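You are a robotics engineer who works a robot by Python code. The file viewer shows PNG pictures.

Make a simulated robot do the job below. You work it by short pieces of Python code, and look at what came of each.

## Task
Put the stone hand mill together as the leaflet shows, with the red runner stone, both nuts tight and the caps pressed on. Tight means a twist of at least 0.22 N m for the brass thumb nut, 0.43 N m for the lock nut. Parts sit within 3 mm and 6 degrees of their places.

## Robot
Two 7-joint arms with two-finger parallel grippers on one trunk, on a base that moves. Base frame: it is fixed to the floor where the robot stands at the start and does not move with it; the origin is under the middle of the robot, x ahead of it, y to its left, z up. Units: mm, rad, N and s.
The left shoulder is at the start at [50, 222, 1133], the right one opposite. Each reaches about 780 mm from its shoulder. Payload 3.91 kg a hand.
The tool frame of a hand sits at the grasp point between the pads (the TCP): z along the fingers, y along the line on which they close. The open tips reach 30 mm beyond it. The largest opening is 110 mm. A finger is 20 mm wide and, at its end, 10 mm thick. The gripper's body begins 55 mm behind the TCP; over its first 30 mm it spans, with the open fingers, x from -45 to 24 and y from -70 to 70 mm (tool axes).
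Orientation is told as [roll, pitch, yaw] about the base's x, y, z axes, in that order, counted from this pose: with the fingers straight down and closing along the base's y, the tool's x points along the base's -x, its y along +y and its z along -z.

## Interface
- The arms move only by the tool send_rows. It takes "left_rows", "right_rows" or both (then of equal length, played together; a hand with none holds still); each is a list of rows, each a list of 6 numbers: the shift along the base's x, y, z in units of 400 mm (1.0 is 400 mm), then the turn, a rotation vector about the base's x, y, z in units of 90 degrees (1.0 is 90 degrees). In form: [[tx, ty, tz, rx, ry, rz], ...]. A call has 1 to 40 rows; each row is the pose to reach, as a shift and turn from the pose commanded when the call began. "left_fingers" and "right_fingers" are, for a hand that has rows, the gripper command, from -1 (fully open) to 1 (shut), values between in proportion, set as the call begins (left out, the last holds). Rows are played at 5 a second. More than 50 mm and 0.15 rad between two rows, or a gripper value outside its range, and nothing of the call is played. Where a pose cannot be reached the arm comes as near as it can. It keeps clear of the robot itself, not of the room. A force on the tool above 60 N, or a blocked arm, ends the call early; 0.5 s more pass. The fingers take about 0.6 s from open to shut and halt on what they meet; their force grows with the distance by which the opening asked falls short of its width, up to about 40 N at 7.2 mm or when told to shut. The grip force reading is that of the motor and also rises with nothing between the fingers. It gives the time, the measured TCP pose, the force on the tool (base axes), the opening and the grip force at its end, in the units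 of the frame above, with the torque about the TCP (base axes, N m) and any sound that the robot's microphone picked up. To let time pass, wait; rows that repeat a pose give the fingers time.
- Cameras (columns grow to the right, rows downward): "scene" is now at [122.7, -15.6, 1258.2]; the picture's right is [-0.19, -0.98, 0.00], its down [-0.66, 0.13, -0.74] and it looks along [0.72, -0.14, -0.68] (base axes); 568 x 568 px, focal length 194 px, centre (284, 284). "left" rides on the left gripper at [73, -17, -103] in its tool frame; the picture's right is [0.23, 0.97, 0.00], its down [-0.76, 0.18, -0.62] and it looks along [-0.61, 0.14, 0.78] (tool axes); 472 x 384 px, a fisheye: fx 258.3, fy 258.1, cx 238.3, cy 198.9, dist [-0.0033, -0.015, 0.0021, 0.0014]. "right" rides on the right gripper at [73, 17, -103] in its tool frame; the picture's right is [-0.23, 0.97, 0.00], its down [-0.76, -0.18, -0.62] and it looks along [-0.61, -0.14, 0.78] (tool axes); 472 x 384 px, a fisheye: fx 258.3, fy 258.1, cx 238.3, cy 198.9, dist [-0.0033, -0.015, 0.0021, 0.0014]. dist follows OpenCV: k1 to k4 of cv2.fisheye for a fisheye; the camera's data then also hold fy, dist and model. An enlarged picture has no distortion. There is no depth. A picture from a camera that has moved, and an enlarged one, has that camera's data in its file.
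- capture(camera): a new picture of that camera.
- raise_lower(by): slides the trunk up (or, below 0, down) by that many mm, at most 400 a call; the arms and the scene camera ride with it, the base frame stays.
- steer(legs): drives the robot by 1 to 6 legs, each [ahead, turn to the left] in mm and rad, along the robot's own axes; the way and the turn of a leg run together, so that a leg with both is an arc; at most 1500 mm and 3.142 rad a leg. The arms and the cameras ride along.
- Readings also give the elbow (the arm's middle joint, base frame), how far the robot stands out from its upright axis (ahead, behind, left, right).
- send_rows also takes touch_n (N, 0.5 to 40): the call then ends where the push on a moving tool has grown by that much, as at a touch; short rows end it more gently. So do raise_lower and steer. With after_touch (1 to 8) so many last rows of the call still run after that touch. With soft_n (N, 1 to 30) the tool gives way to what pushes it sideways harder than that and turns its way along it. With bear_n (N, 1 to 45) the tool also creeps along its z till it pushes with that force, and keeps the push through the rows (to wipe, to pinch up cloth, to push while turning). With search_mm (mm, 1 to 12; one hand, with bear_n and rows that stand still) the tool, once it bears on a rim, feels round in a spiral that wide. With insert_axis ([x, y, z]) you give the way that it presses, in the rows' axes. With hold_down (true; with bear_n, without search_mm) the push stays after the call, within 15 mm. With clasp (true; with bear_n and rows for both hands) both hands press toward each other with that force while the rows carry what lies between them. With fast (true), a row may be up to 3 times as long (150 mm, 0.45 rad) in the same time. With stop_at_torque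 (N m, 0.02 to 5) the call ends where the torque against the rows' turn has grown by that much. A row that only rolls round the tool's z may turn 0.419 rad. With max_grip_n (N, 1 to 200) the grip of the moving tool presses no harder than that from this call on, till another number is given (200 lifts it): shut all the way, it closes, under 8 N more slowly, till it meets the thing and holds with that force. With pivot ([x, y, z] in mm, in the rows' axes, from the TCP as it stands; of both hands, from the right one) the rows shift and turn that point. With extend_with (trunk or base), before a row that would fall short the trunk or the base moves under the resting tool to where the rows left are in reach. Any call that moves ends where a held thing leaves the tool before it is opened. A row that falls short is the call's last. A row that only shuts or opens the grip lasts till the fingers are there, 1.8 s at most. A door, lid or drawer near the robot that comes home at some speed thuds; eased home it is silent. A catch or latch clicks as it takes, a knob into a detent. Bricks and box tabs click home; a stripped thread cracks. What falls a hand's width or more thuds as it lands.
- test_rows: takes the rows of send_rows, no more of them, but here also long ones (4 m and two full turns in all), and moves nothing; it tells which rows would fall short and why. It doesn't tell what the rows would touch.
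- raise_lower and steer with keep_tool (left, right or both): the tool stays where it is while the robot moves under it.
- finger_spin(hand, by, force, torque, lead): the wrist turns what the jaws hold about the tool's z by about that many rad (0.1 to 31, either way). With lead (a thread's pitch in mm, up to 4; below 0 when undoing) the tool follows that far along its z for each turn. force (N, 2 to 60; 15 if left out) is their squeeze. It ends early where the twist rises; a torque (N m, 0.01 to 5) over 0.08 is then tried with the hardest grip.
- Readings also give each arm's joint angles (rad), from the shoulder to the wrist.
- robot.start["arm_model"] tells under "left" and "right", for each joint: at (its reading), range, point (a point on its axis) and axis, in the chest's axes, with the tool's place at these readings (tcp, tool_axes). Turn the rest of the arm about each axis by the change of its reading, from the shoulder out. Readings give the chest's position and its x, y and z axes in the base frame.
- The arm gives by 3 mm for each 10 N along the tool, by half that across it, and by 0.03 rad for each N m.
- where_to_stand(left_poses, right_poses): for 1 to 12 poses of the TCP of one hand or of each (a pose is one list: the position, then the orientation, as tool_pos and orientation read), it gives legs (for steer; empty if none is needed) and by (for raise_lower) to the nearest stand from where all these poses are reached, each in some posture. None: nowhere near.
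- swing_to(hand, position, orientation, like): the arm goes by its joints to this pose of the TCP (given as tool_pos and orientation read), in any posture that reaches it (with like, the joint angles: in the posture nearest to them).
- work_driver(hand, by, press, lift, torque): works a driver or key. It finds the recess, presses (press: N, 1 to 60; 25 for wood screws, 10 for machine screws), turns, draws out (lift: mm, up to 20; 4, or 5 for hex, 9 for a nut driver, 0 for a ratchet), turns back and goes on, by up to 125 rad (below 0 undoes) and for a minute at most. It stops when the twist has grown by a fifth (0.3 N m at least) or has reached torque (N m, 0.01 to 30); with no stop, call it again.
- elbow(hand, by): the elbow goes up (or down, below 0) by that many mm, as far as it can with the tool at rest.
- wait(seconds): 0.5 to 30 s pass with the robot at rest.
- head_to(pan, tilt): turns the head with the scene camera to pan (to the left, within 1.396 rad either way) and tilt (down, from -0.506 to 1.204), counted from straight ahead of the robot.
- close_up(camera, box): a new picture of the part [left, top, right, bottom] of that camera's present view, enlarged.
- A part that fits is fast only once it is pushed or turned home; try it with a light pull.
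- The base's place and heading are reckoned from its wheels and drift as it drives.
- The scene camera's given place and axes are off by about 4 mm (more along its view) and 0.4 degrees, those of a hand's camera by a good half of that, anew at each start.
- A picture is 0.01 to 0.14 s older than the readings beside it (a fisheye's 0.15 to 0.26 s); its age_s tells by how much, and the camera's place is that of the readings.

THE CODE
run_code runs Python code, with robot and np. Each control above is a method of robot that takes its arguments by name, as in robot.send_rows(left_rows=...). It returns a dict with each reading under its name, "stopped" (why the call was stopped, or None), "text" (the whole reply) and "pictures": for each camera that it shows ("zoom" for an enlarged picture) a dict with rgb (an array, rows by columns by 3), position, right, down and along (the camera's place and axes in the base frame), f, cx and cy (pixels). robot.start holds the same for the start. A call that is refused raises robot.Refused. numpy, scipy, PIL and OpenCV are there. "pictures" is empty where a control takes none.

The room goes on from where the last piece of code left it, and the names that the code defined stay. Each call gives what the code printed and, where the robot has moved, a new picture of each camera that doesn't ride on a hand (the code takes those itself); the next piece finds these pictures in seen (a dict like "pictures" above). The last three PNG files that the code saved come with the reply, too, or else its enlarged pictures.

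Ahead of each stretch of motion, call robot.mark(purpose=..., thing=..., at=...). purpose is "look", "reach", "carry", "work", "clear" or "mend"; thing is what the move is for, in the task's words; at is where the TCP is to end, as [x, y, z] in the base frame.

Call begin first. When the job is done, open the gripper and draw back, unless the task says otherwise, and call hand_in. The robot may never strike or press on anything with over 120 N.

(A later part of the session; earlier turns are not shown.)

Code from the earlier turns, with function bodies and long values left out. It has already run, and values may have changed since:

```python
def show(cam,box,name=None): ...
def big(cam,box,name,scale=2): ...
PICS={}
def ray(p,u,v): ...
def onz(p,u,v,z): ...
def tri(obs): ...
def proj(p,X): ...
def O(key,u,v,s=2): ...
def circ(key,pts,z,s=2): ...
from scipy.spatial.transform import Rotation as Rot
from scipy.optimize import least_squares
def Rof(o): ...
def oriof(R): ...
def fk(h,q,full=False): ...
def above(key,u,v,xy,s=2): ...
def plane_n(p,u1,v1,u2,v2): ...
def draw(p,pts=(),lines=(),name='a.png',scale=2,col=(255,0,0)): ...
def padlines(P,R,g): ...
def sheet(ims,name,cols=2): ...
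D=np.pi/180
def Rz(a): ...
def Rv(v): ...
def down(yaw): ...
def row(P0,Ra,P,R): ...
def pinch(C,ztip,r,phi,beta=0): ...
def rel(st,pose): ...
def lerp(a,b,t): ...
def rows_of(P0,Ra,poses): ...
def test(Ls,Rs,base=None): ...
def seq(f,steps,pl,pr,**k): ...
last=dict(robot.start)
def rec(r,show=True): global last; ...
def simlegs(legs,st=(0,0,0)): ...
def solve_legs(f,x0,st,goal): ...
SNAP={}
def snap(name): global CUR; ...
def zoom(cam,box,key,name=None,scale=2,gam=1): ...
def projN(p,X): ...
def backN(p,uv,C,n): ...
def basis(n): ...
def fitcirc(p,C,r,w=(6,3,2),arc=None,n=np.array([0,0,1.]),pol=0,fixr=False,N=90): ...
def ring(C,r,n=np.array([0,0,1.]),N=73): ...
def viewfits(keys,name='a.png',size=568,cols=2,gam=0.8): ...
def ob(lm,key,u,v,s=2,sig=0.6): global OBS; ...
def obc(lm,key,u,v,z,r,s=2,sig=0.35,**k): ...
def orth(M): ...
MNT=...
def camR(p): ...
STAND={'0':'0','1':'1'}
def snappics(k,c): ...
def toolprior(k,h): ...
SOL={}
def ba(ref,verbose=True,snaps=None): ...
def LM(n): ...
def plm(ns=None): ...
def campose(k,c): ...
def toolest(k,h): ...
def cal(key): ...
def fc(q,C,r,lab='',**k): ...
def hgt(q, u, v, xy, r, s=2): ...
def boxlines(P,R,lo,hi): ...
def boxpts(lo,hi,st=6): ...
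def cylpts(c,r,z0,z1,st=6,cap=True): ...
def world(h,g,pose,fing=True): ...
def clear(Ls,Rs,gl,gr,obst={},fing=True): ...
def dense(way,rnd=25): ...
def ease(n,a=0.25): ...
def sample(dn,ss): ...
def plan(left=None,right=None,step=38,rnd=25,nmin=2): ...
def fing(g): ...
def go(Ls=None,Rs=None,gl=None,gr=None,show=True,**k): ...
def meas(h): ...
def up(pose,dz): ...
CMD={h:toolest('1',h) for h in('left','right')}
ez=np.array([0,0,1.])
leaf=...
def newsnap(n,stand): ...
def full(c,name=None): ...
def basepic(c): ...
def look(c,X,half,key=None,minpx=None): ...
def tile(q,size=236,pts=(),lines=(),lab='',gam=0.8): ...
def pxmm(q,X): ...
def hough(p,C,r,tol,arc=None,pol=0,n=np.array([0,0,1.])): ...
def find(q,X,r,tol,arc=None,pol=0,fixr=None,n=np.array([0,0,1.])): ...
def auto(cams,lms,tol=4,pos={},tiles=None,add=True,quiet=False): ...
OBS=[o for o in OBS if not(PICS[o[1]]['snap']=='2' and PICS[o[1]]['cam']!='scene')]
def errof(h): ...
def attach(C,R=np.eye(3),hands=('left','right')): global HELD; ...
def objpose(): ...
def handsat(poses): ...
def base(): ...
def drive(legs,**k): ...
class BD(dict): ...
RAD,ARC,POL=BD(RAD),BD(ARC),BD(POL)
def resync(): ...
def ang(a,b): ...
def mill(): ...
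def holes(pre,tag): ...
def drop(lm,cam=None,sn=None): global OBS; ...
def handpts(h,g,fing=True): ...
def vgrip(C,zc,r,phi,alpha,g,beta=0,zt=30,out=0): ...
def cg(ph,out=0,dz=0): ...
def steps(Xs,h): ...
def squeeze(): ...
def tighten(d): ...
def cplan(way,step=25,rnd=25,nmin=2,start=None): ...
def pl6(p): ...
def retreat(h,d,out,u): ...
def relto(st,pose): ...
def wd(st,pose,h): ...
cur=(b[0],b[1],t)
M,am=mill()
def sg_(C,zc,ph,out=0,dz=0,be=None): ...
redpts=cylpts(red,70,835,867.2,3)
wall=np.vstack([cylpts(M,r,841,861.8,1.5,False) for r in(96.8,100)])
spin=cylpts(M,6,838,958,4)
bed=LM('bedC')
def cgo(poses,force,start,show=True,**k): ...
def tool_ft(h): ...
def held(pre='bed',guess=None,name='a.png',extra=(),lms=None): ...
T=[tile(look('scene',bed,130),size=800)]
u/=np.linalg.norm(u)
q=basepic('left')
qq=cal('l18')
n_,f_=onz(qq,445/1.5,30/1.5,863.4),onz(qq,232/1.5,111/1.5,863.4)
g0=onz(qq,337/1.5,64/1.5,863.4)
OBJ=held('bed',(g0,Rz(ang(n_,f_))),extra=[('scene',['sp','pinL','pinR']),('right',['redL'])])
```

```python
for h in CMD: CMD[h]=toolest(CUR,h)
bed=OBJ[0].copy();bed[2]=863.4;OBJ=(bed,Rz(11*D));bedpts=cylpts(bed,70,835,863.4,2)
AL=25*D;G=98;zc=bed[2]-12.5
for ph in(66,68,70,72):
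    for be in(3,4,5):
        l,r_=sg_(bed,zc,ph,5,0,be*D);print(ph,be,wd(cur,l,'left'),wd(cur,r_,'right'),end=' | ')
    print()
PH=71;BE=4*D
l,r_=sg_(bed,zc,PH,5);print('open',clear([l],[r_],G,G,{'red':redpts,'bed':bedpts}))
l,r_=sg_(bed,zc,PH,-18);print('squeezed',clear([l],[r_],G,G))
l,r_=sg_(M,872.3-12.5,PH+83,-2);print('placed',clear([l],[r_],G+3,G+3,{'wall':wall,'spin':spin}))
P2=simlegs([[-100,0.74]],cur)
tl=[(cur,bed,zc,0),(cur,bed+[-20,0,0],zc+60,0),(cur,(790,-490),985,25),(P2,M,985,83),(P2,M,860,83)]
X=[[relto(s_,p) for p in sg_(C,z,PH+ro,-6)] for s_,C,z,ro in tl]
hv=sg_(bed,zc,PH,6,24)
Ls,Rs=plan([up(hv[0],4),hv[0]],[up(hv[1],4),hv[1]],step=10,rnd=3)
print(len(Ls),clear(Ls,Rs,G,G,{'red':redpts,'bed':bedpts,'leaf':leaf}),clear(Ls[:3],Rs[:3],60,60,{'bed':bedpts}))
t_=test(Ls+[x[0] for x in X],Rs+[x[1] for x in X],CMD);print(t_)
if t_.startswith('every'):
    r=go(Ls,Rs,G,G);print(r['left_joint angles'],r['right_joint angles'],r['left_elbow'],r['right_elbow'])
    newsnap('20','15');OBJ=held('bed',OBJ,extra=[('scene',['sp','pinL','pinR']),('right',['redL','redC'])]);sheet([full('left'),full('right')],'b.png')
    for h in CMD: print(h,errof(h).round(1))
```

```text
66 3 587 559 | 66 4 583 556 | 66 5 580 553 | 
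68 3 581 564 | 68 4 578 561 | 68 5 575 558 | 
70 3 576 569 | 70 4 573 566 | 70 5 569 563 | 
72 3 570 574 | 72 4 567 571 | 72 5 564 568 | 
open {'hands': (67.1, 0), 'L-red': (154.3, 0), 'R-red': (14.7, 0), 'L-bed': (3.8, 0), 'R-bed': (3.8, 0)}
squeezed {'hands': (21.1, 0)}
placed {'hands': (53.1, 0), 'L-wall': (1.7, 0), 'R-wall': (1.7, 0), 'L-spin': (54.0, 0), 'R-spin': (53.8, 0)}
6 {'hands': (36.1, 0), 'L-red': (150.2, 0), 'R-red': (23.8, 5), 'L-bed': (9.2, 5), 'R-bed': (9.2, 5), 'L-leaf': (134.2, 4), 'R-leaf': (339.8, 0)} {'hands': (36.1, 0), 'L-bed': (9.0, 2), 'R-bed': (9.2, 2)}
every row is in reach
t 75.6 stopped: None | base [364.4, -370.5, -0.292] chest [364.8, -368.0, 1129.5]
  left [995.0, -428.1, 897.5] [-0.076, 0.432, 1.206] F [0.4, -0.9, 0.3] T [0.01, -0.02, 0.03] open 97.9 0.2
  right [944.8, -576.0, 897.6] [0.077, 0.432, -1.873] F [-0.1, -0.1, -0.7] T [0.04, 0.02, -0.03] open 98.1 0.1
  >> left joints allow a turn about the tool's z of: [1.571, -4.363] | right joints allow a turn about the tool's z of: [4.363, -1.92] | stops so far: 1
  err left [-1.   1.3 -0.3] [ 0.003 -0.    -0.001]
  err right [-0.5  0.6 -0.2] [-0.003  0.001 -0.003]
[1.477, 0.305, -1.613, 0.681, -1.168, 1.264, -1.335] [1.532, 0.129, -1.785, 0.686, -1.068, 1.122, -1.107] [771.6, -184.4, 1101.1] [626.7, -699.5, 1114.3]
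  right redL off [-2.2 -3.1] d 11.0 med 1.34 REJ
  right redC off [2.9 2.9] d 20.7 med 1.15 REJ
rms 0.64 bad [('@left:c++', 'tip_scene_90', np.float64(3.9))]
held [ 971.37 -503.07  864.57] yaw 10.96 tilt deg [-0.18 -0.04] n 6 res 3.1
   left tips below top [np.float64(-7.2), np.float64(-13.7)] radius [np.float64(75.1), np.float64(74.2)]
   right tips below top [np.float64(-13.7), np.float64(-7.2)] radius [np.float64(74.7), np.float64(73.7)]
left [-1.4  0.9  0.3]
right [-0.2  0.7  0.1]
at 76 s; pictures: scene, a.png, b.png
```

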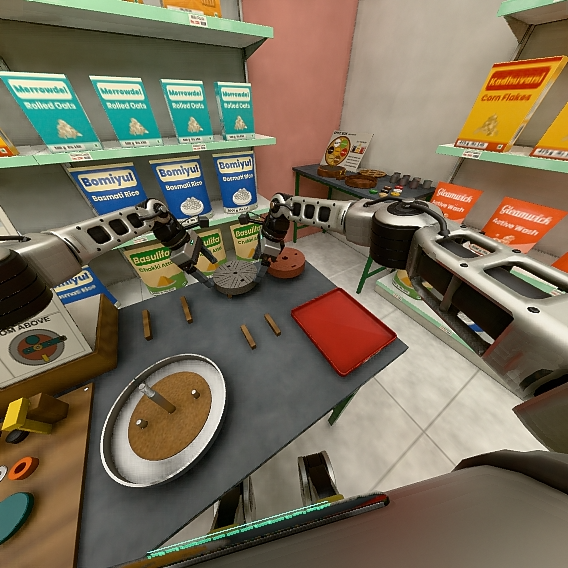

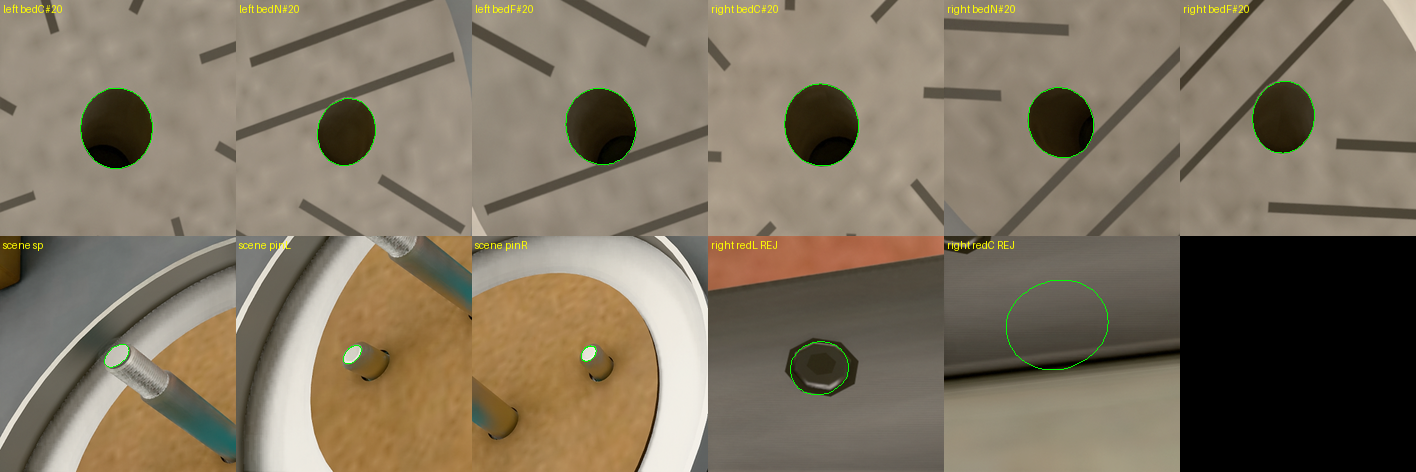

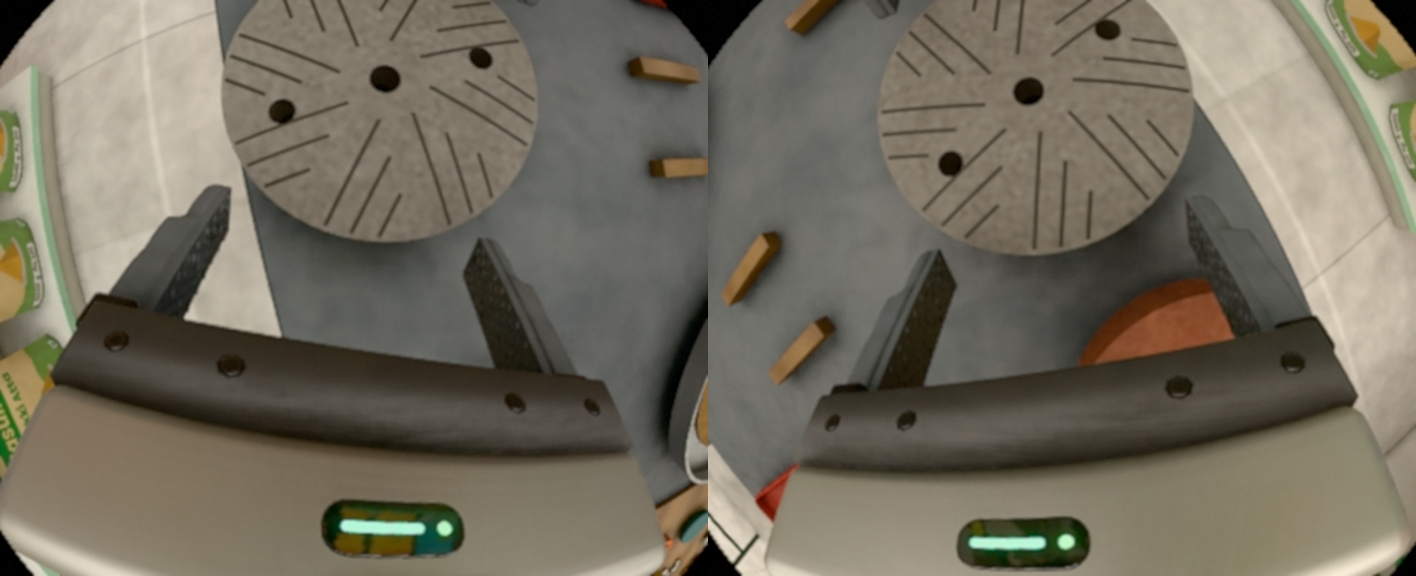

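```python
bed=OBJ[0].copy();zc=bed[2]-12.3;eL,eR=errof('left'),errof('right')
w=[sg_(bed,zc,PH,4,2),sg_(bed,zc,PH,0.0,0)]
Ls,Rs=plan([up(x[0],-eL) for x in w],[up(x[1],-eR) for x in w],step=6,rnd=3)
r=go(Ls,Rs);squeeze()
robot.mark(purpose='carry',thing='bed stone',at=[600,-260,890])
r=cgo([OBJ]*5,30,OBJ);print(tool_ft('left'),tool_ft('right'))
if squeeze()>24:
    r=cgo([up(OBJ,z) for z in(1,2.5,4,5.5,5.5)],30,OBJ);print(tool_ft('left'),tool_ft('right'))
newsnap('21','15');OBJ=held('bed',up(OBJ,2))
```

```text
t 77.3 stopped: None | base [364.4, -370.5, -0.292] chest [364.8, -367.9, 1129.5]
  left [994.7, -434.2, 873.1] [-0.076, 0.432, 1.206] F [1.1, -0.1, 0.8] T [-0.01, 0.02, 0.0] open 97.9 0.1
  right [946.8, -571.0, 876.1] [0.076, 0.43, -1.874] F [0.2, -0.2, -0.3] T [-0.03, -0.03, 0.0] open 98.1 0.0
  >> left joints allow a turn about the tool's z of: [1.571, -4.538] | right joints allow a turn about the tool's z of: [4.363, -1.92] | stops so far: 1
  err left [ 0.1  1.3 -1.8] [ 0.003 -0.    -0.001]
  err right [0.1 0.2 1. ] [-0.005  0.002 -0.004]
squeeze 0.3 0.1 net [ 1.3 -0.3  0.5]
t 79.0 stopped: None | base [364.4, -370.4, -0.292] chest [364.1, -369.3, 1131.1]
  left [995.4, -437.0, 875.6] [-0.074, 0.392, 1.212] F [6.0, 26.4, 2.5] T [0.62, -0.09, -0.38] open 99.7 7.6
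  right [949.7, -568.7, 874.8] [0.069, 0.396, -1.866] F [-11.0, -24.1, 2.3] T [-0.53, 0.39, 0.42] open 100.8 15.2
  >> stops so far: 1
squeeze 26.9 26.4 net [-5.   2.3  4.8]
(array([-23.8,   2.7, -12.8]), array([-187.,   -1.,  317.])) (array([-23.3,  -2.7, -12.5]), array([ 284.,  -23., -319.]))
squeeze 26.9 26.4 net [-5.   2.3  4.8]
t 80.7 stopped: None | base [364.4, -370.5, -0.292] chest [366.2, -368.4, 1130.6]
  left [995.0, -437.7, 875.8] [-0.073, 0.387, 1.222] F [10.3, 26.9, -5.5] T [0.78, -0.23, -0.24] open 101.0 15.4
  right [953.4, -569.6, 877.3] [0.077, 0.385, -1.867] F [-10.5, -26.7, -3.8] T [-0.76, 0.28, 0.42] open 100.8 15.7
  >> stops so far: 1
squeeze 28.8 28.6 net [-0.2  0.2 -9.3]
(array([-28.7,  -0.9,  -5.7]), array([-164.,   10.,  271.])) (array([-27.9,  -1.7,  -7.4]), array([ 150.,  -13., -416.]))
rms 0.64 bad [('@left:c++', 'tip_scene_90', np.float64(3.9))]
held [ 975.63 -503.84  864.87] yaw 11.66 tilt deg [-0.42 -0.09] n 6 res 1.5
   left tips below top [np.float64(14.9), np.float64(8.8)] radius [np.float64(69.8), np.float64(69.7)]
   right tips below top [np.float64(8.4), np.float64(14.8)] radius [np.float64(69.5), np.float64(69.5)]
at 81 s; pictures: scene, a.png
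```

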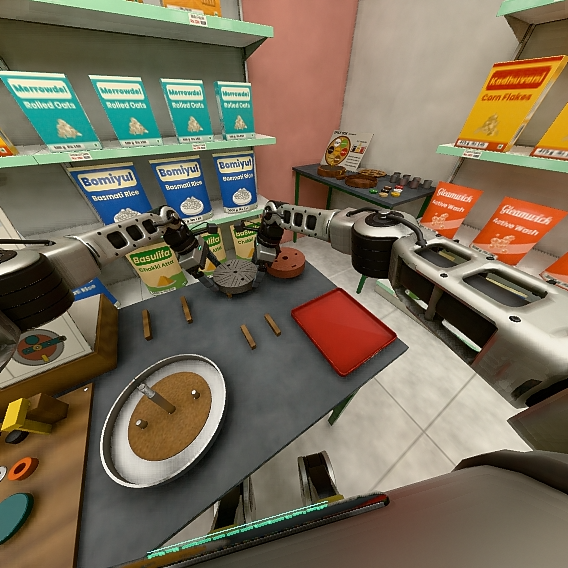

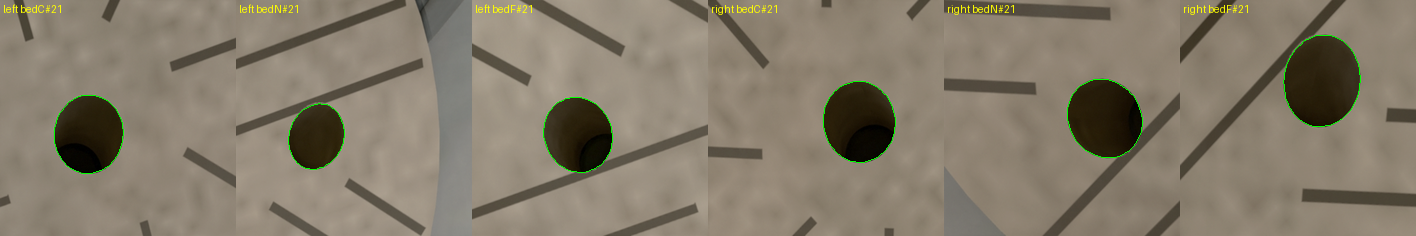

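```python
r=cgo([up(OBJ,z) for z in(1.5,4,7,9,10)],30,OBJ);print(tool_ft('left'),tool_ft('right'))
newsnap('22','15');OBJ=held('bed',up(OBJ,9))
```

```text
t 82.1 stopped: None | base [364.4, -370.5, -0.292] chest [366.2, -368.5, 1130.6]
  left [996.2, -438.0, 885.4] [-0.073, 0.387, 1.221] F [9.6, 28.0, -5.0] T [0.76, -0.33, -0.32] open 101.0 15.3
  right [951.6, -567.9, 885.0] [0.075, 0.383, -1.871] F [-9.7, -28.7, -5.1] T [-0.8, 0.36, 0.32] open 100.8 15.7
  >> stops so far: 1
squeeze 29.6 30.3 net [ -0.1  -0.7 -10.1]
(array([-29.3,   0.1,  -6.6]), array([-72.,  11., 374.])) (array([-30. ,  -0.3,  -6.6]), array([ 211.,  -15., -318.]))
rms 0.63 bad [('@left:c++', 'tip_scene_90', np.float64(4.0))]
held [ 975.41 -504.01  874.14] yaw 11.54 tilt deg [-0.63 -0.13] n 6 res 0.9
   left tips below top [np.float64(15.4), np.float64(9.6)] radius [np.float64(69.5), np.float64(69.4)]
   right tips below top [np.float64(9.4), np.float64(15.5)] radius [np.float64(69.1), np.float64(69.3)]
at 82 s; pictures: scene, a.png
```

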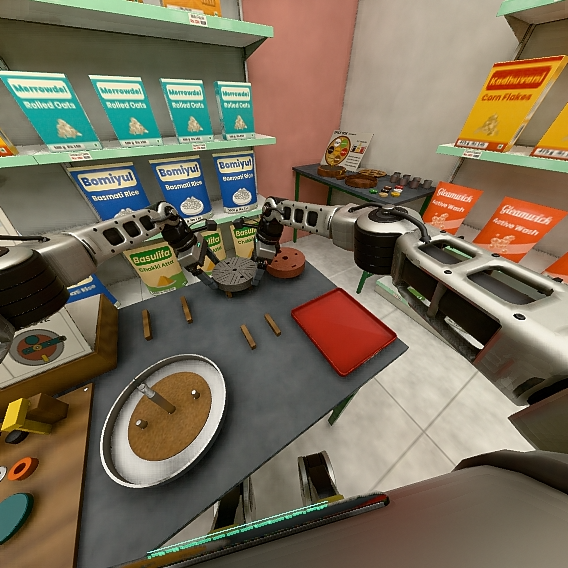

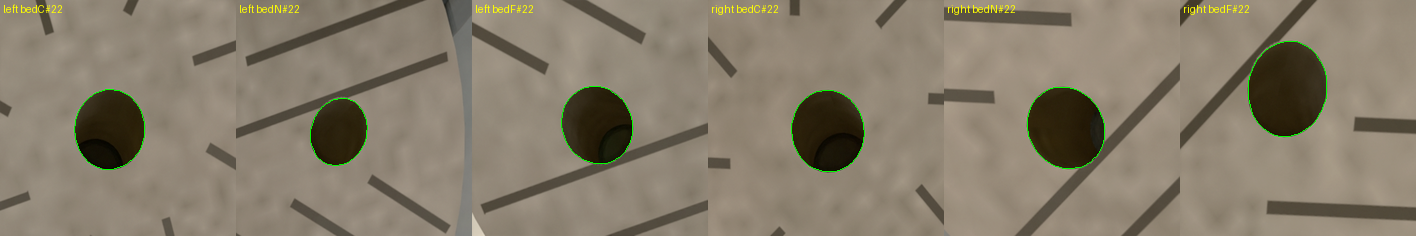

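```python
def depth(sn,c,pre='bed'):
    d=[]
    for k in 'NCF':
        for o in OBS:
            if o[0]=='%s%s#%s'%(pre,k,sn) and PICS[o[1]]['cam']==c:
                p=PICS[o[1]];d.append(camR(p).T@ray(p,o[2],o[3])[1])
    d=np.array(d)
    s=least_squares(lambda t:np.r_[t[0]*d[0]+t[2]*d[2]-2*t[1]*d[1],np.linalg.norm(t[0]*d[0]-t[2]*d[2])-90],[135,135,135]);X=s.x[:,None]*d
    m=SOL['M:'+c];X=(MNT[c][1]@(Rv(m[3:])@X.T+m[:3,None])).T+MNT[c][0];return X[1].round(2)
r=rec(robot.wait(seconds=2));squeeze()
newsnap('23','15');OBJ=held('bed',OBJ)
for sn in('21','22','23'): print(sn,SNAP[sn]['t'],depth(sn,'left'),depth(sn,'right'))
```

```text
t 84.1 stopped: None | base [364.4, -370.5, -0.292] chest [366.3, -368.5, 1130.6]
  left [996.2, -438.1, 885.3] [-0.073, 0.387, 1.221] F [9.9, 28.4, -5.0] T [0.78, -0.3, -0.28] open 101.0 15.9
  right [951.7, -568.1, 885.0] [0.075, 0.383, -1.871] F [-9.5, -28.2, -5.6] T [-0.79, 0.33, 0.33] open 100.8 15.8
squeeze 30.1 29.8 net [  0.4   0.2 -10.6]
rms 0.63 bad [('@left:c++', 'tip_scene_90', np.float64(4.0))]
held [ 975.47 -504.08  873.94] yaw 11.52 tilt deg [-0.48 -0.1 ] n 6 res 0.5
   left tips below top [np.float64(15.6), np.float64(9.6)] radius [np.float64(69.5), np.float64(69.5)]
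   right tips below top [np.float64(8.9), np.float64(15.3)] radius [np.float64(69.2), np.float64(69.4)]
21 80.7 [59.02 -0.75 37.03] [58.81  0.86 36.64]
22 82.1 [58.99 -0.74 37.17] [58.76  0.89 36.37]
23 84.1 [59.03 -0.74 36.88] [58.73  0.87 36.69]
at 84 s; pictures: scene, a.png
```

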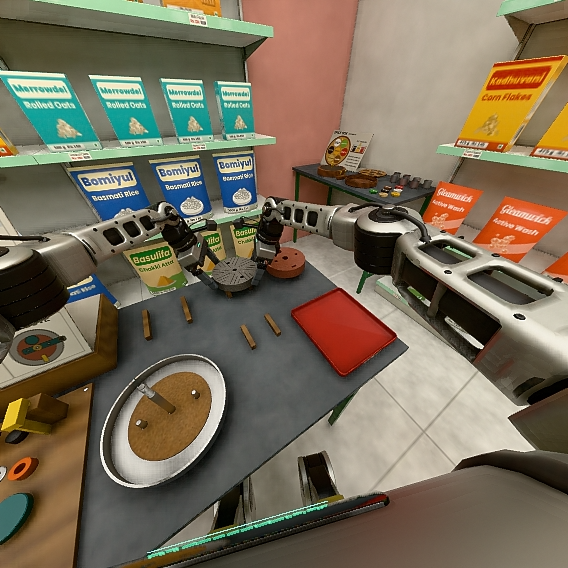

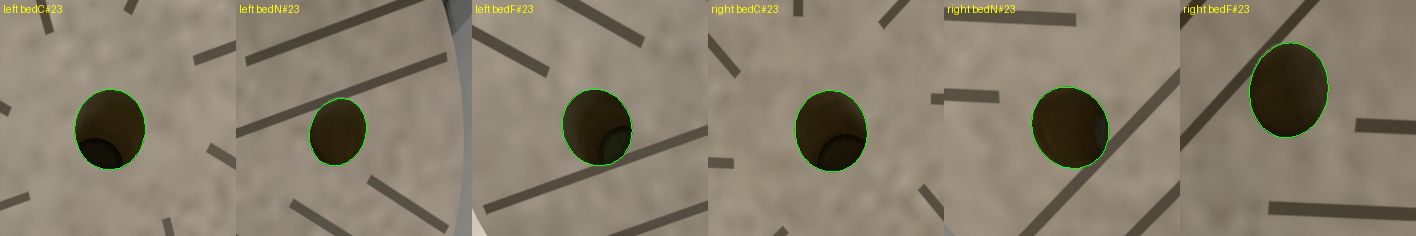

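```python
def oplan(start,way,step=20,rnd=25,nmin=2):
    dn=dense([start]+way,rnd);n=min(40,max(nmin,int(np.ceil(len(dn[0])*1.23/step))));return sample(dn,ease(n,0.3))
def otest(start,poses,obst={},g=101):
    for h in CMD: CMD[h]=meas(h)
    attach(*start);Ls,Rs=handsat(poses);print(len(poses),clear(Ls,Rs,g,g,obst));t_=test(Ls,Rs,CMD);print(t_);return t_.startswith('every')
def yawof(R): return np.arctan2(R[1,0],R[0,0])
M,am=mill();b,t=base();Q=Rz(t);cur=(b[0],b[1],t);LEG=[[-100,0.74]];P2=simlegs(LEG,cur)
goal=relto(P2,(M+[0,0,1004],Rz(am+np.pi)));print(goal[0],yawof(goal[1])/D)
poses=oplan(OBJ,[(OBJ[0]+[-12,4,35],OBJ[1]),(OBJ[0]+[-90,-5,115],Rz(yawof(OBJ[1])+10*D)),goal],step=17)
if otest(OBJ,poses,{'red':redpts,'spin':spin}):
    r=cgo(poses,35,OBJ);print(r['left_joint angles'],r['right_joint angles'],r['left_elbow'],r['right_elbow'])
    newsnap('24','15');OBJ=held('bed',goal);print(depth('24','left'),depth('24','right'))
```

```text
[ 719.13862072 -569.14919398 1004.        ] 51.66621809741663
29 {'hands': (36.2, 28), 'L-red': (148.7, 0), 'R-red': (28.1, 0), 'L-spin': (160.2, 18), 'R-spin': (299.3, 12)}
every row is in reach
t 90.3 stopped: None | base [364.4, -370.5, -0.292] chest [365.9, -368.5, 1130.6]
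  left [704.1, -506.4, 1011.6] [-0.063, 0.378, 1.913] F [-13.0, 34.0, -7.2] T [0.97, 0.4, 0.08] open 101.2 17.9
  right [751.1, -634.2, 1020.9] [0.069, 0.381, -1.199] F [12.2, -33.4, -2.8] T [-0.82, -0.32, -0.09] open 101.6 18.1
  >> stops so far: 1
squeeze 36.4 35.6 net [ -0.8   0.6 -10. ]
[1.936, 0.335, -1.709, 2.046, -1.592, 1.178, 0.827] [1.785, 0.749, -1.656, 1.611, -1.052, 1.482, -1.368] [756.3, -174.5, 1227.3] [510.2, -842.7, 1178.7]
  left bedC#24 off [-3.2  1.7] d 13.5 med 1.64 REJ
  left bedN#24 off [-2.3 -1.7] d 11.4 med 1.29 REJ
  left bedF#24 off [ 4.1 -1.9] d 11.2 med 1.67 REJ
  right bedC#24 off [ 4.4 -0.7] d 13.2 med 1.14 REJ
  right bedN#24 off [-2.2 -0.9] d 11.5 med 1.23 REJ
  right bedF#24 off [0.4 1.6] d 11.4 med 2.22 REJ
rms 0.63 bad [('@left:c++', 'tip_scene_90', np.float64(4.0))]
held [ 719.14 -569.15 1004.  ] yaw 51.67 tilt deg [0. 0.] n 0 res 0.0
   left tips below top [np.float64(19.5), np.float64(13.4)] radius [np.float64(59.1), np.float64(73.8)]
   right tips below top [np.float64(4.0), np.float64(10.5)] radius [np.float64(79.3), np.float64(65.7)]
Traceback (most recent call last):
  File "code64", line 12, in <module>
    newsnap('24','15');OBJ=held('bed',goal);print(depth('24','left'),depth('24','right'))
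                                                  ~~~~~^^^^^^^^^^^^^
  File "code63", line 8, in depth
    s=least_squares(lambda t:np.r_[t[0]*d[0]+t[2]*d[2]-2*t[1]*d[1],np.linalg.norm(t[0]*d[0]-t[2]*d[2])-90],[135,135,135]);X=s.x[:,None]*d
  File "code63", line 8, in <lambda>
    s=least_squares(lambda t:np.r_[t[0]*d[0]+t[2]*d[2]-2*t[1]*d[1],np.linalg.norm(t[0]*d[0]-t[2]*d[2])-90],[135,135,135]);X=s.x[:,None]*d
                                        ~^^^
IndexError: index 0 is out of bounds for axis 0 with size 0
at 90 s; pictures: scene, a.png
```

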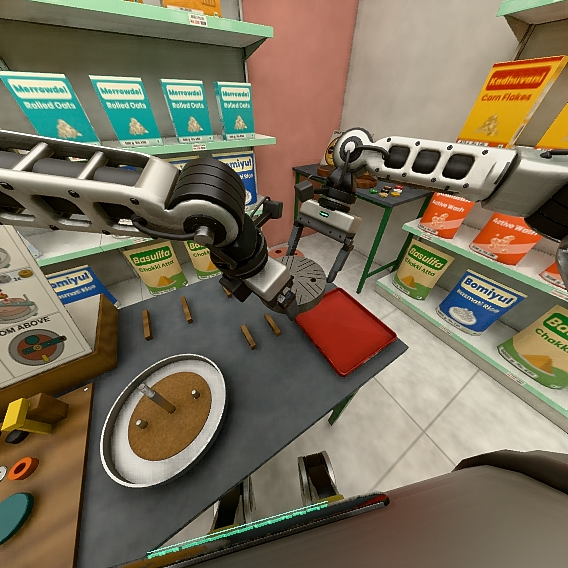

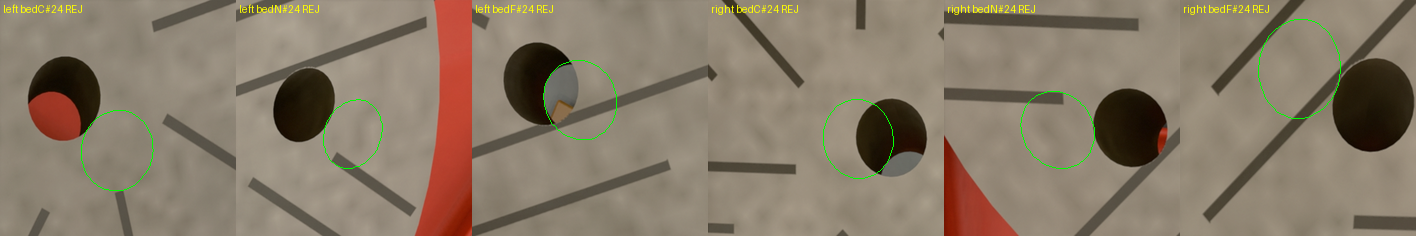

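```python
def tips(sn):
    out=[]
    for h in('left','right'):
        P,R=toolest(sn,h);out+=[P+R@[10,s*SNAP[sn][h+'_opening']/2,30] for s in(1,-1)]
    return np.array(out)
def settips(OBJ,sn=None):
    global TIPS
    TIPS=(tips(sn or CUR)-OBJ[0])@OBJ[1]
def bytips():
    X=tips(CUR);R,_=Rot.align_vectors(X-X.mean(0),TIPS-TIPS.mean(0));R=R.as_matrix();return X.mean(0)-R@TIPS.mean(0),R
settips((np.array([975.47,-504.08,873.94]),Rv([0.1*D,-0.48*D,0])@Rz(11.52*D)),'23')
basepic('left');basepic('right')
OBJ=held('bed',bytips(),extra=[('scene',['sp','pinL','pinR'])]);print(depth('24','left'),depth('24','right'))
```

```text
left bedN#24 off [0.1 0.4] d 11.5 med 1.0 REJ
  right bedF#24 off [0.6 0. ] d 11.1 med 1.11 REJ
rms 0.62 bad [('@left:c++', 'tip_scene_90', np.float64(4.0))]
held [ 729.36 -568.97 1003.89] yaw 50.2 tilt deg [-1.98  4.72] n 4 res 0.4
   left tips below top [np.float64(15.0), np.float64(9.3)] radius [np.float64(69.3), np.float64(69.4)]
   right tips below top [np.float64(8.4), np.float64(14.4)] radius [np.float64(69.3), np.float64(69.3)]
Traceback (most recent call last):
  File "code65", line 13, in <module>
    OBJ=held('bed',bytips(),extra=[('scene',['sp','pinL','pinR'])]);print(depth('24','left'),depth('24','right'))
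                                                                          ~~~~~^^^^^^^^^^^^^
  File "code63", line 8, in depth
    s=least_squares(lambda t:np.r_[t[0]*d[0]+t[2]*d[2]-2*t[1]*d[1],np.linalg.norm(t[0]*d[0]-t[2]*d[2])-90],[135,135,135]);X=s.x[:,None]*d
  File "code63", line 8, in <lambda>
    s=least_squares(lambda t:np.r_[t[0]*d[0]+t[2]*d[2]-2*t[1]*d[1],np.linalg.norm(t[0]*d[0]-t[2]*d[2])-90],[135,135,135]);X=s.x[:,None]*d
                                                  ~^^^
IndexError: index 2 is out of bounds for axis 0 with size 1
at 90 s; pictures: a.png
```

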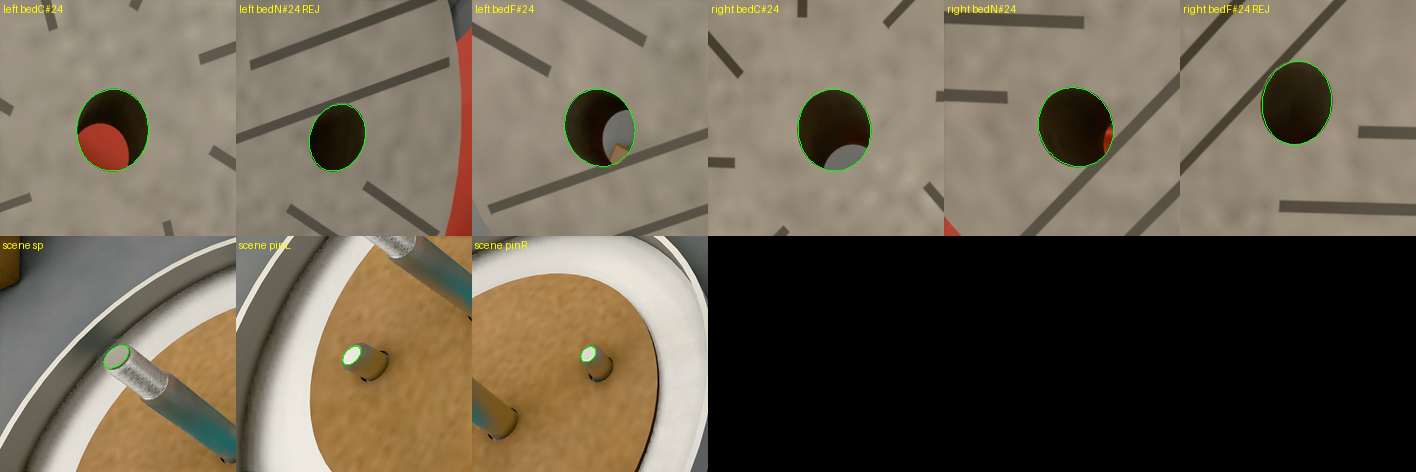

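```python
settips(OBJ)
r=drive(LEG);squeeze();newsnap('25','25');basepic('left');basepic('right')
T=[];auto(['scene'],['redC','redL','redFeed','rivBR','wash1','wash2','orange','bush','rivTR','post'],tiles=T,tol=8,quiet=True)
ba('25',False);print(SOL['T:15']);sheet(T,'a.png',5);sheet([full('left'),full('right')],'b.png')
```

```text
t 92.7 stopped: None | base [267.4, -375.5, 0.439] chest [267.7, -377.4, 1130.1]
  left [611.8, -252.8, 1013.0] [-0.067, 0.376, 2.649] F [-31.3, 16.1, -7.8] T [0.47, 0.92, 0.05] open 101.2 18.0
  right [731.8, -314.6, 1020.2] [0.071, 0.388, -0.462] F [31.0, -15.8, -2.7] T [-0.45, -0.8, -0.11] open 101.6 18.7
  err left [ 0.8 -2.9  1.4]
  err right [ 0.4 -0.9 -0.7]
squeeze 35.2 34.8 net [ -0.3   0.3 -10.5]
rms 3.41 bad [('@left:c++', 'tip_scene_90', np.float64(4.0)), ('rivBR', 's25_755', np.float64(6.3)), ('rivTR', 's25_765', np.float64(63.7))]
[-0.70034075  4.21525406  0.00925547]
at 93 s; pictures: scene, a.png, b.png
```

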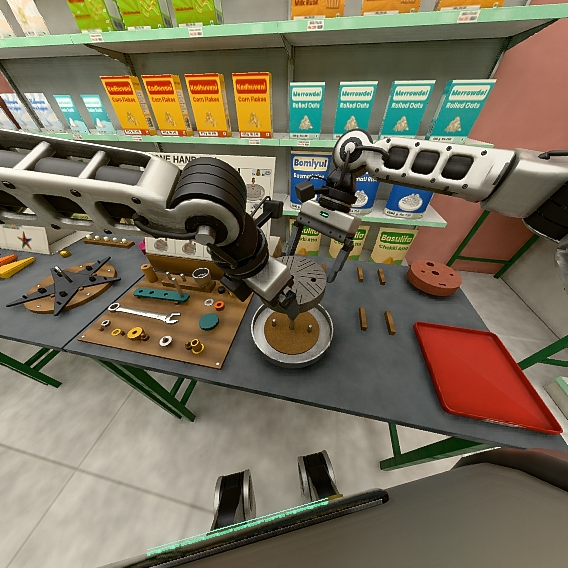

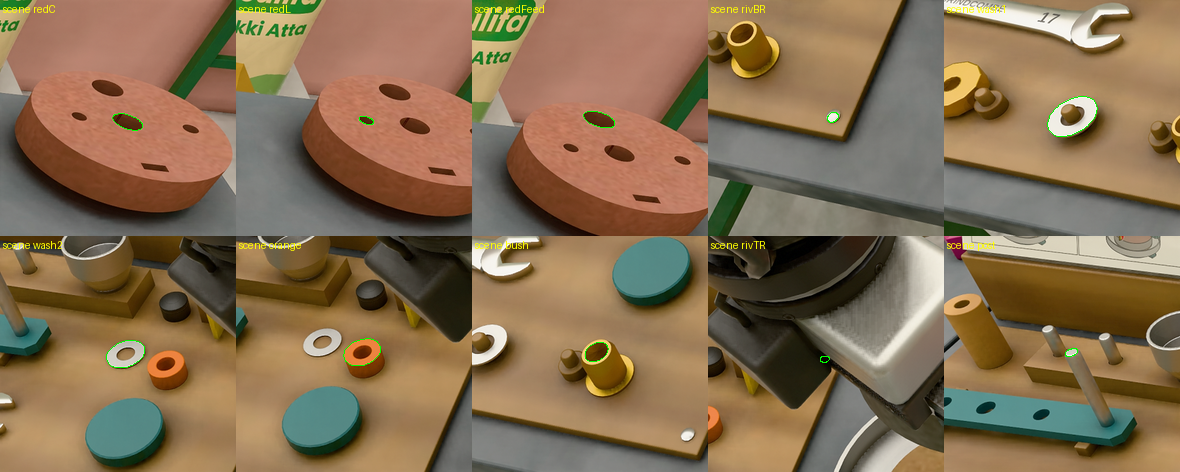

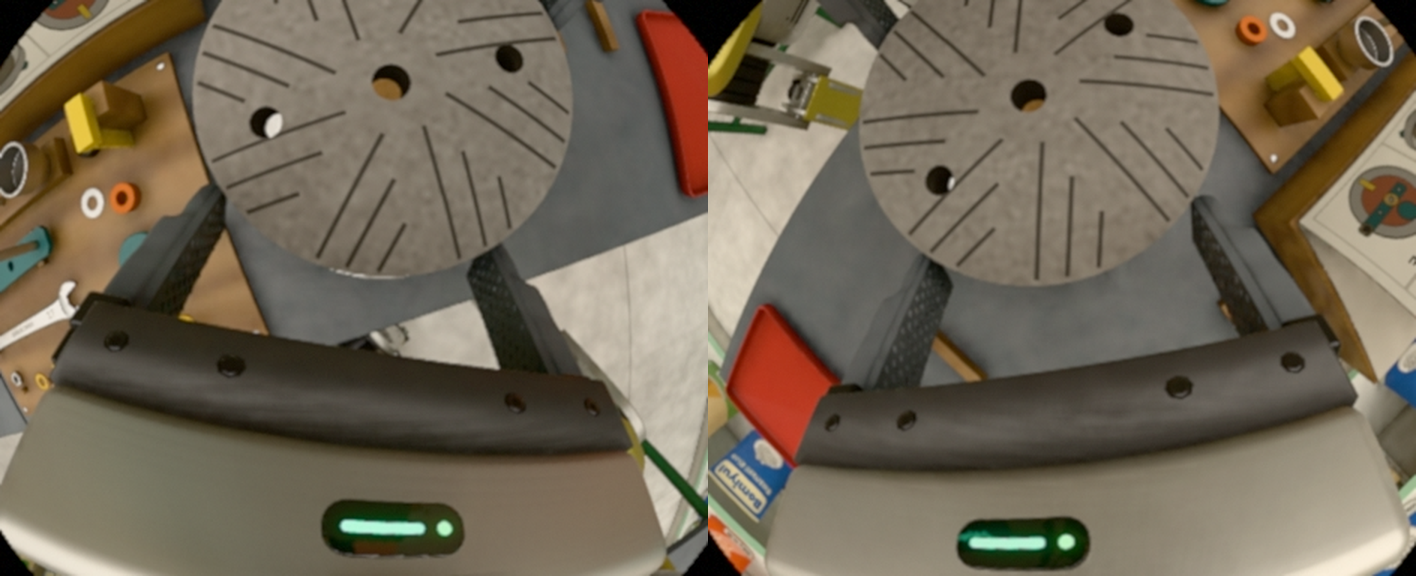

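```python
drop('rivTR','scene','25');drop('rivBR','scene','25')
_ba=ba
def ba(ref,verbose=False):
    import io,contextlib,re
    global OBS
    for it in range(3):
        s=io.StringIO()
        with contextlib.redirect_stdout(s): _ba(ref,verbose)
        bad=[(a,b,float(c)) for a,b,c in re.findall(r"\('([^']+)', '([^']+)', np.float64\(([\d.]+)\)\)",s.getvalue()) if float(c)>3.5]
        if not bad: break
        w=max(x[2] for x in bad);bad=[x for x in bad if x[2]>0.5*w];print('  dropped',bad)
        OBS=[o for o in OBS if (o[0],o[1]) not in [(a,b) for a,b,c in bad]]
    if verbose: print(s.getvalue())
ba('25')
def held(pre,guess,name='a.png',extra=(),lms=None,tol=3):
    C,R=guess;tag='#'+CUR;lms=lms or {pre+'C':[0,0,0],pre+'N':[-45,0,0],pre+'F':[45,0,0]};T=[];o={}
    for c in('left','right'):
        for k,l in lms.items():
            X=C+R@np.array(l,float);r=RAD[k];q=look(c,X,r*1.3+tol+3)
            if q is None: continue
            try: f=find(q,X,r,tol,pol=1,n=R[:,2])
            except Exception: continue
            ok=f['med']<max(.55,.07*pxmm(q,X)) and abs(f['r']-r)<.5;T.append(tile(q,size=180,lab='%s %s %s'%(c,k,'' if ok else 'REJ')))
            if ok: o[c,k]=(q,f)
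    for cam,l in extra:
        T2=[];auto([cam],l,tiles=T2,quiet=True,tol=3);T+=[i.resize((180,180)) for i in T2]
    for k in lms:
        if('left',k) in o and('right',k) in o:
            for c in('left','right'): q,f=o[c,k];ob(k+tag,q['key'],*f['uv'],s=1,sig=max(.4,.1*pxmm(q,f['C'])))
    ba(STAND[CUR]);sheet(T,name,8)
    ob_=[(cal(q['key']),f,np.array(lms[k],float)) for(c,k),(q,f) in o.items()]
    def res(x):
        Rr=Rv(x[3:])@R;e=[]
        for q,f,l in ob_: X=x[:3]+Rr@l;e+=list((projN(q,X)[0]-f['uv'])/pxmm(q,X)/0.1)
        return np.r_[e,x[3:5]/0.008]
    s=least_squares(res,np.r_[C,0,0,0]);Cn,Rn=s.x[:3],Rv(s.x[3:])@R
    X=(tips(CUR)-Cn)@Rn
    print('held',Cn.round(2),'yaw',round(yawof(Rn)/D,2),'tilt deg',(Rn[:2,2]/D).round(2),'n',len(ob_),'res',np.abs(s.fun).max().round(1),'| tips below top',(-X[:,2]).round(1))
    return Cn,Rn
EX=[('scene',['pinL','pinR','wash1','redC','wash2']),('left',['orange','wash2']),('right',['orange','wash2'])]
OBJ=held('bed',bytips(),extra=EX);M,am=mill();print(M,am/D+180)
def cstep(OBJ,goal,force,n=3,gain=0.6,ss=None,**k):
    """bring the clasped disc from its measured pose to goal, each hand by its own rows"""
    C,R=OBJ;Cg,Rg=goal;X=tips(CUR);mid={'left':X[:2].mean(0),'right':X[2:].mean(0)}
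    u=mid['left']-mid['right'];u[2]=0;u/=np.linalg.norm(u);v=Rot.from_matrix(Rg@R.T).as_rotvec();tg=np.cross(ez,u)
    vh=v-tg*(v@tg);vo=vh+gain*tg*(v@tg);kw={};ss=ease(n,.3) if ss is None else ss
    for h in mid:
        d=Cg+Rv(vo)@(mid[h]-C)-mid[h]+(Rv(vh)-np.eye(3))@(meas(h)[0]-mid[h]-14*u*(1 if h=='left' else -1))
        kw[h+'_rows']=[[float(a) for a in np.r_[d*s/400,vh*s/(np.pi/2)]] for s in ss]
    r=rec(robot.send_rows(clasp=True,bear_n=force,**kw,**k))
    for h in CMD: CMD[h]=meas(h)
    squeeze();return r
r=cstep(OBJ,(M+[0,0,996],Rz(am+np.pi)),33,n=6)
newsnap('26','25');basepic('left');basepic('right');OBJ=held('bed',bytips(),extra=EX);print(mill()[0])
```

```text
dropped [('@left:c++', 'tip_scene_90', 4.0)]
held [ 672.54 -282.   1003.13] yaw 92.53 tilt deg [-3.59  1.69] n 6 res 5.1 | tips below top [14.3  8.2  7.2 13.4]
[ 664.41536526 -290.76418933    0.        ] 93.53019129202947
t 94.4 stopped: None | base [267.2, -375.5, 0.439] chest [267.4, -377.3, 1130.1]
  left [600.7, -261.9, 1008.6] [-0.06, 0.379, 2.664] F [-30.5, 13.8, -5.8] T [0.38, 0.89, 0.04] open 101.3 18.1
  right [724.4, -323.0, 1009.9] [0.063, 0.39, -0.452] F [29.2, -14.0, -5.6] T [-0.39, -0.82, -0.15] open 101.6 18.4
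squeeze 33.5 32.4 net [ -1.3  -0.2 -11.4]
held [ 664.57 -290.86  997.27] yaw 93.48 tilt deg [-0.6   0.46] n 6 res 1.4 | tips below top [15.2  9.3  7.9 14.1]
[ 663.88613761 -290.46266207    0.        ]
at 94 s; pictures: scene, a.png
```

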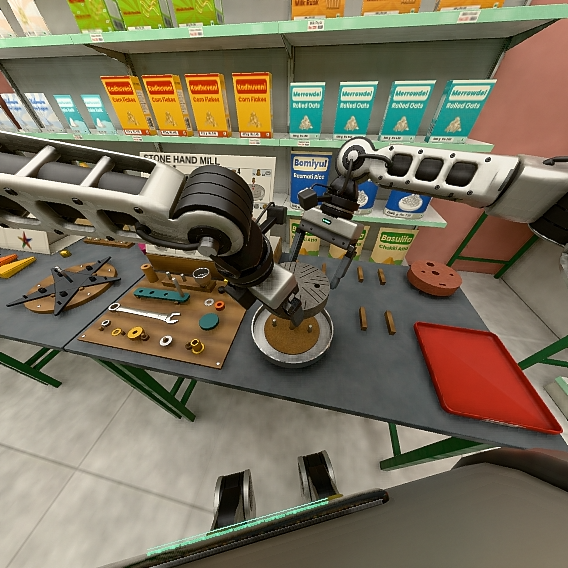

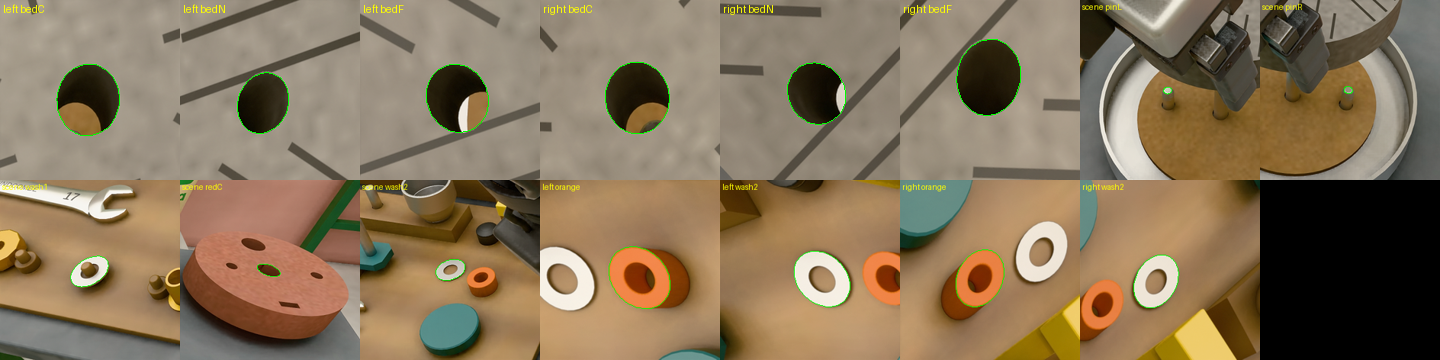

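```python
def stage(z,force,n,pre='bed',yaw=None,lms=None,ex=None,**k):
    global OBJ,M,am
    M,am=mill();r=cstep(OBJ,(M+[0,0,z],Rz(am+np.pi if yaw is None else yaw)),force,n=n,**k)
    newsnap(str(int(CUR)+1),STAND[CUR]);basepic('left');basepic('right');OBJ=held(pre,bytips(),extra=ex or EX,lms=lms);print('off',(OBJ[0]-mill()[0])[:2].round(2))
settips(OBJ)
stage(978,33,6)
```

```text
t 96.1 stopped: None | base [267.2, -375.5, 0.439] chest [267.4, -377.3, 1130.1]
  left [602.0, -260.4, 989.8] [-0.064, 0.382, 2.664] F [-29.0, 14.1, -5.3] T [0.46, 0.74, 0.09] open 101.3 18.6
  right [723.4, -322.2, 991.6] [0.068, 0.386, -0.448] F [30.0, -14.1, -5.4] T [-0.51, -0.75, -0.16] open 101.6 19.0
squeeze 32.2 33.1 net [  1.    0.  -10.7]
  scene pinL off [-3.2  1.7] d 6.5 med 0.66 REJ
held [ 664.02 -290.28  978.96] yaw 93.62 tilt deg [ 0.03 -0.15] n 6 res 0.4 | tips below top [15.3  9.4  8.2 14.3]
off [0.15 0.14]
at 96 s; pictures: scene, a.png
```

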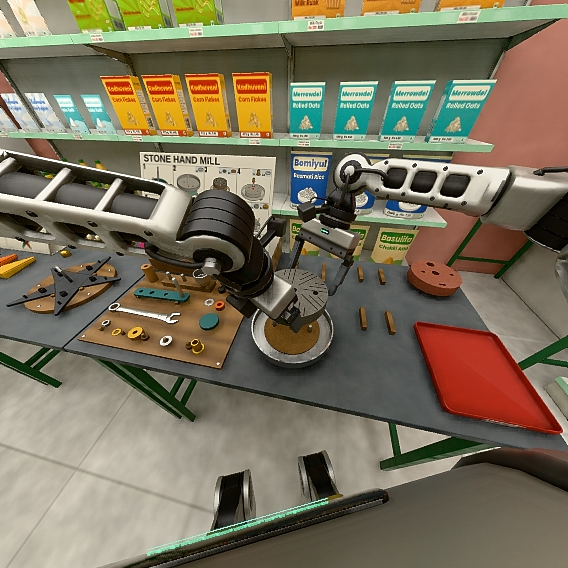

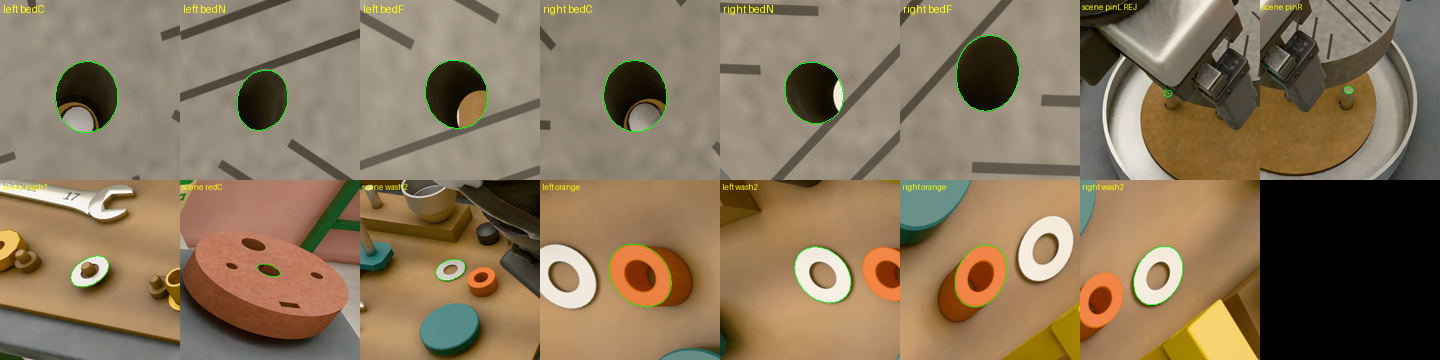

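```python
EX=[('scene',['wash1','redC','rivBR']),('left',['orange','wash2']),('right',['orange','wash2'])]
stage(938,33,8)
```

```text
t 98.1 stopped: None | base [267.2, -375.5, 0.439] chest [267.5, -377.2, 1130.1]
  left [601.9, -260.9, 949.8] [-0.061, 0.381, 2.664] F [-29.9, 13.4, -5.7] T [0.4, 0.82, 0.1] open 101.3 17.8
  right [723.0, -320.5, 948.9] [0.064, 0.384, -0.452] F [30.5, -14.1, -5.5] T [-0.45, -0.81, -0.25] open 101.6 18.7
squeeze 32.7 33.6 net [  0.6  -0.7 -11.2]
  dropped [('rivBR', 's28_893', 6.6)]
held [ 663.32 -289.38  937.84] yaw 93.62 tilt deg [0.36 0.11] n 6 res 4.3 | tips below top [16.5 10.3  8.6 15.1]
off [-0.6   1.02]
at 98 s; pictures: scene, a.png
```

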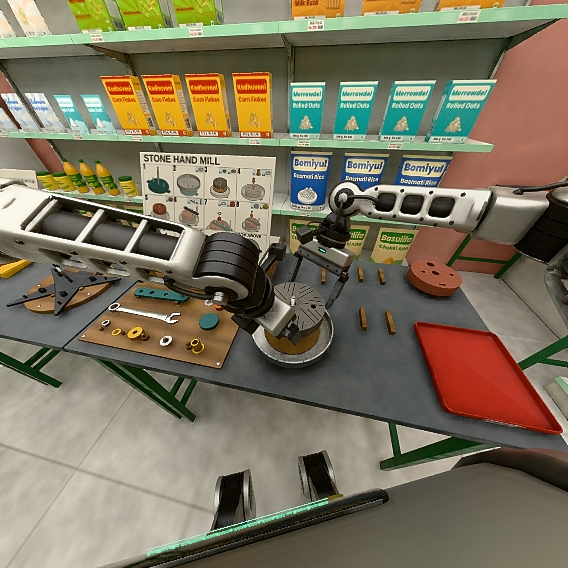

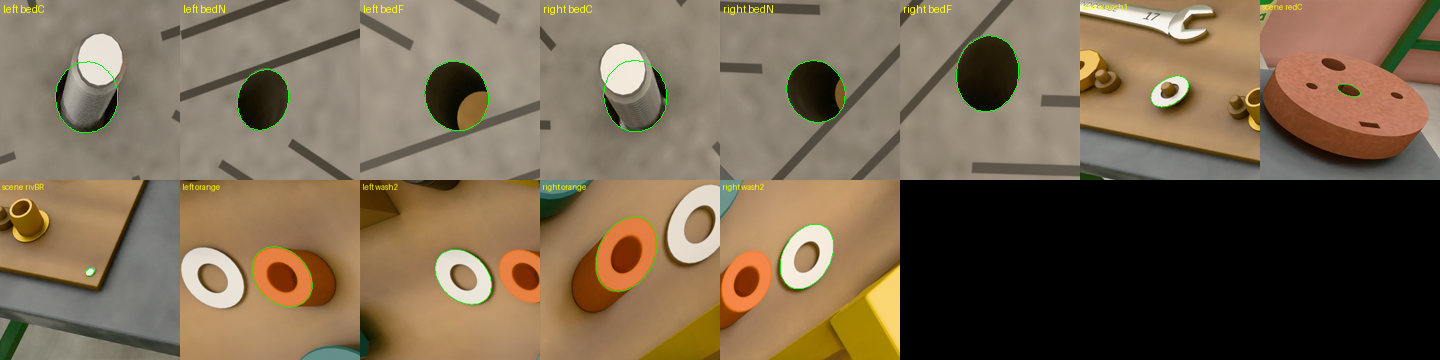

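```python
EX=[('scene',['wash1','redC']),('left',['orange','wash2']),('right',['orange','wash2'])]
OBJ=(OBJ[0]+[0.3,-0.5,0],OBJ[1])
stage(886,33,11)
```

```text
t 100.6 stopped: None | base [267.2, -375.5, 0.439] chest [267.3, -377.2, 1130.1]
  left [603.1, -261.5, 897.2] [-0.061, 0.381, 2.669] F [-30.5, 16.2, -5.7] T [0.36, 0.87, 0.1] open 101.3 17.8
  right [724.1, -321.5, 898.1] [0.065, 0.382, -0.446] F [27.5, -14.4, -6.2] T [-0.37, -0.73, -0.15] open 101.6 18.3
squeeze 34.5 31.0 net [ -3.    1.8 -11.9]
held [ 664.48 -290.05  885.73] yaw 93.79 tilt deg [-0.24  0.49] n 6 res 0.6 | tips below top [15.7  9.5  7.8 14.5]
off [0.56 0.37]
at 101 s; pictures: scene, a.png
```

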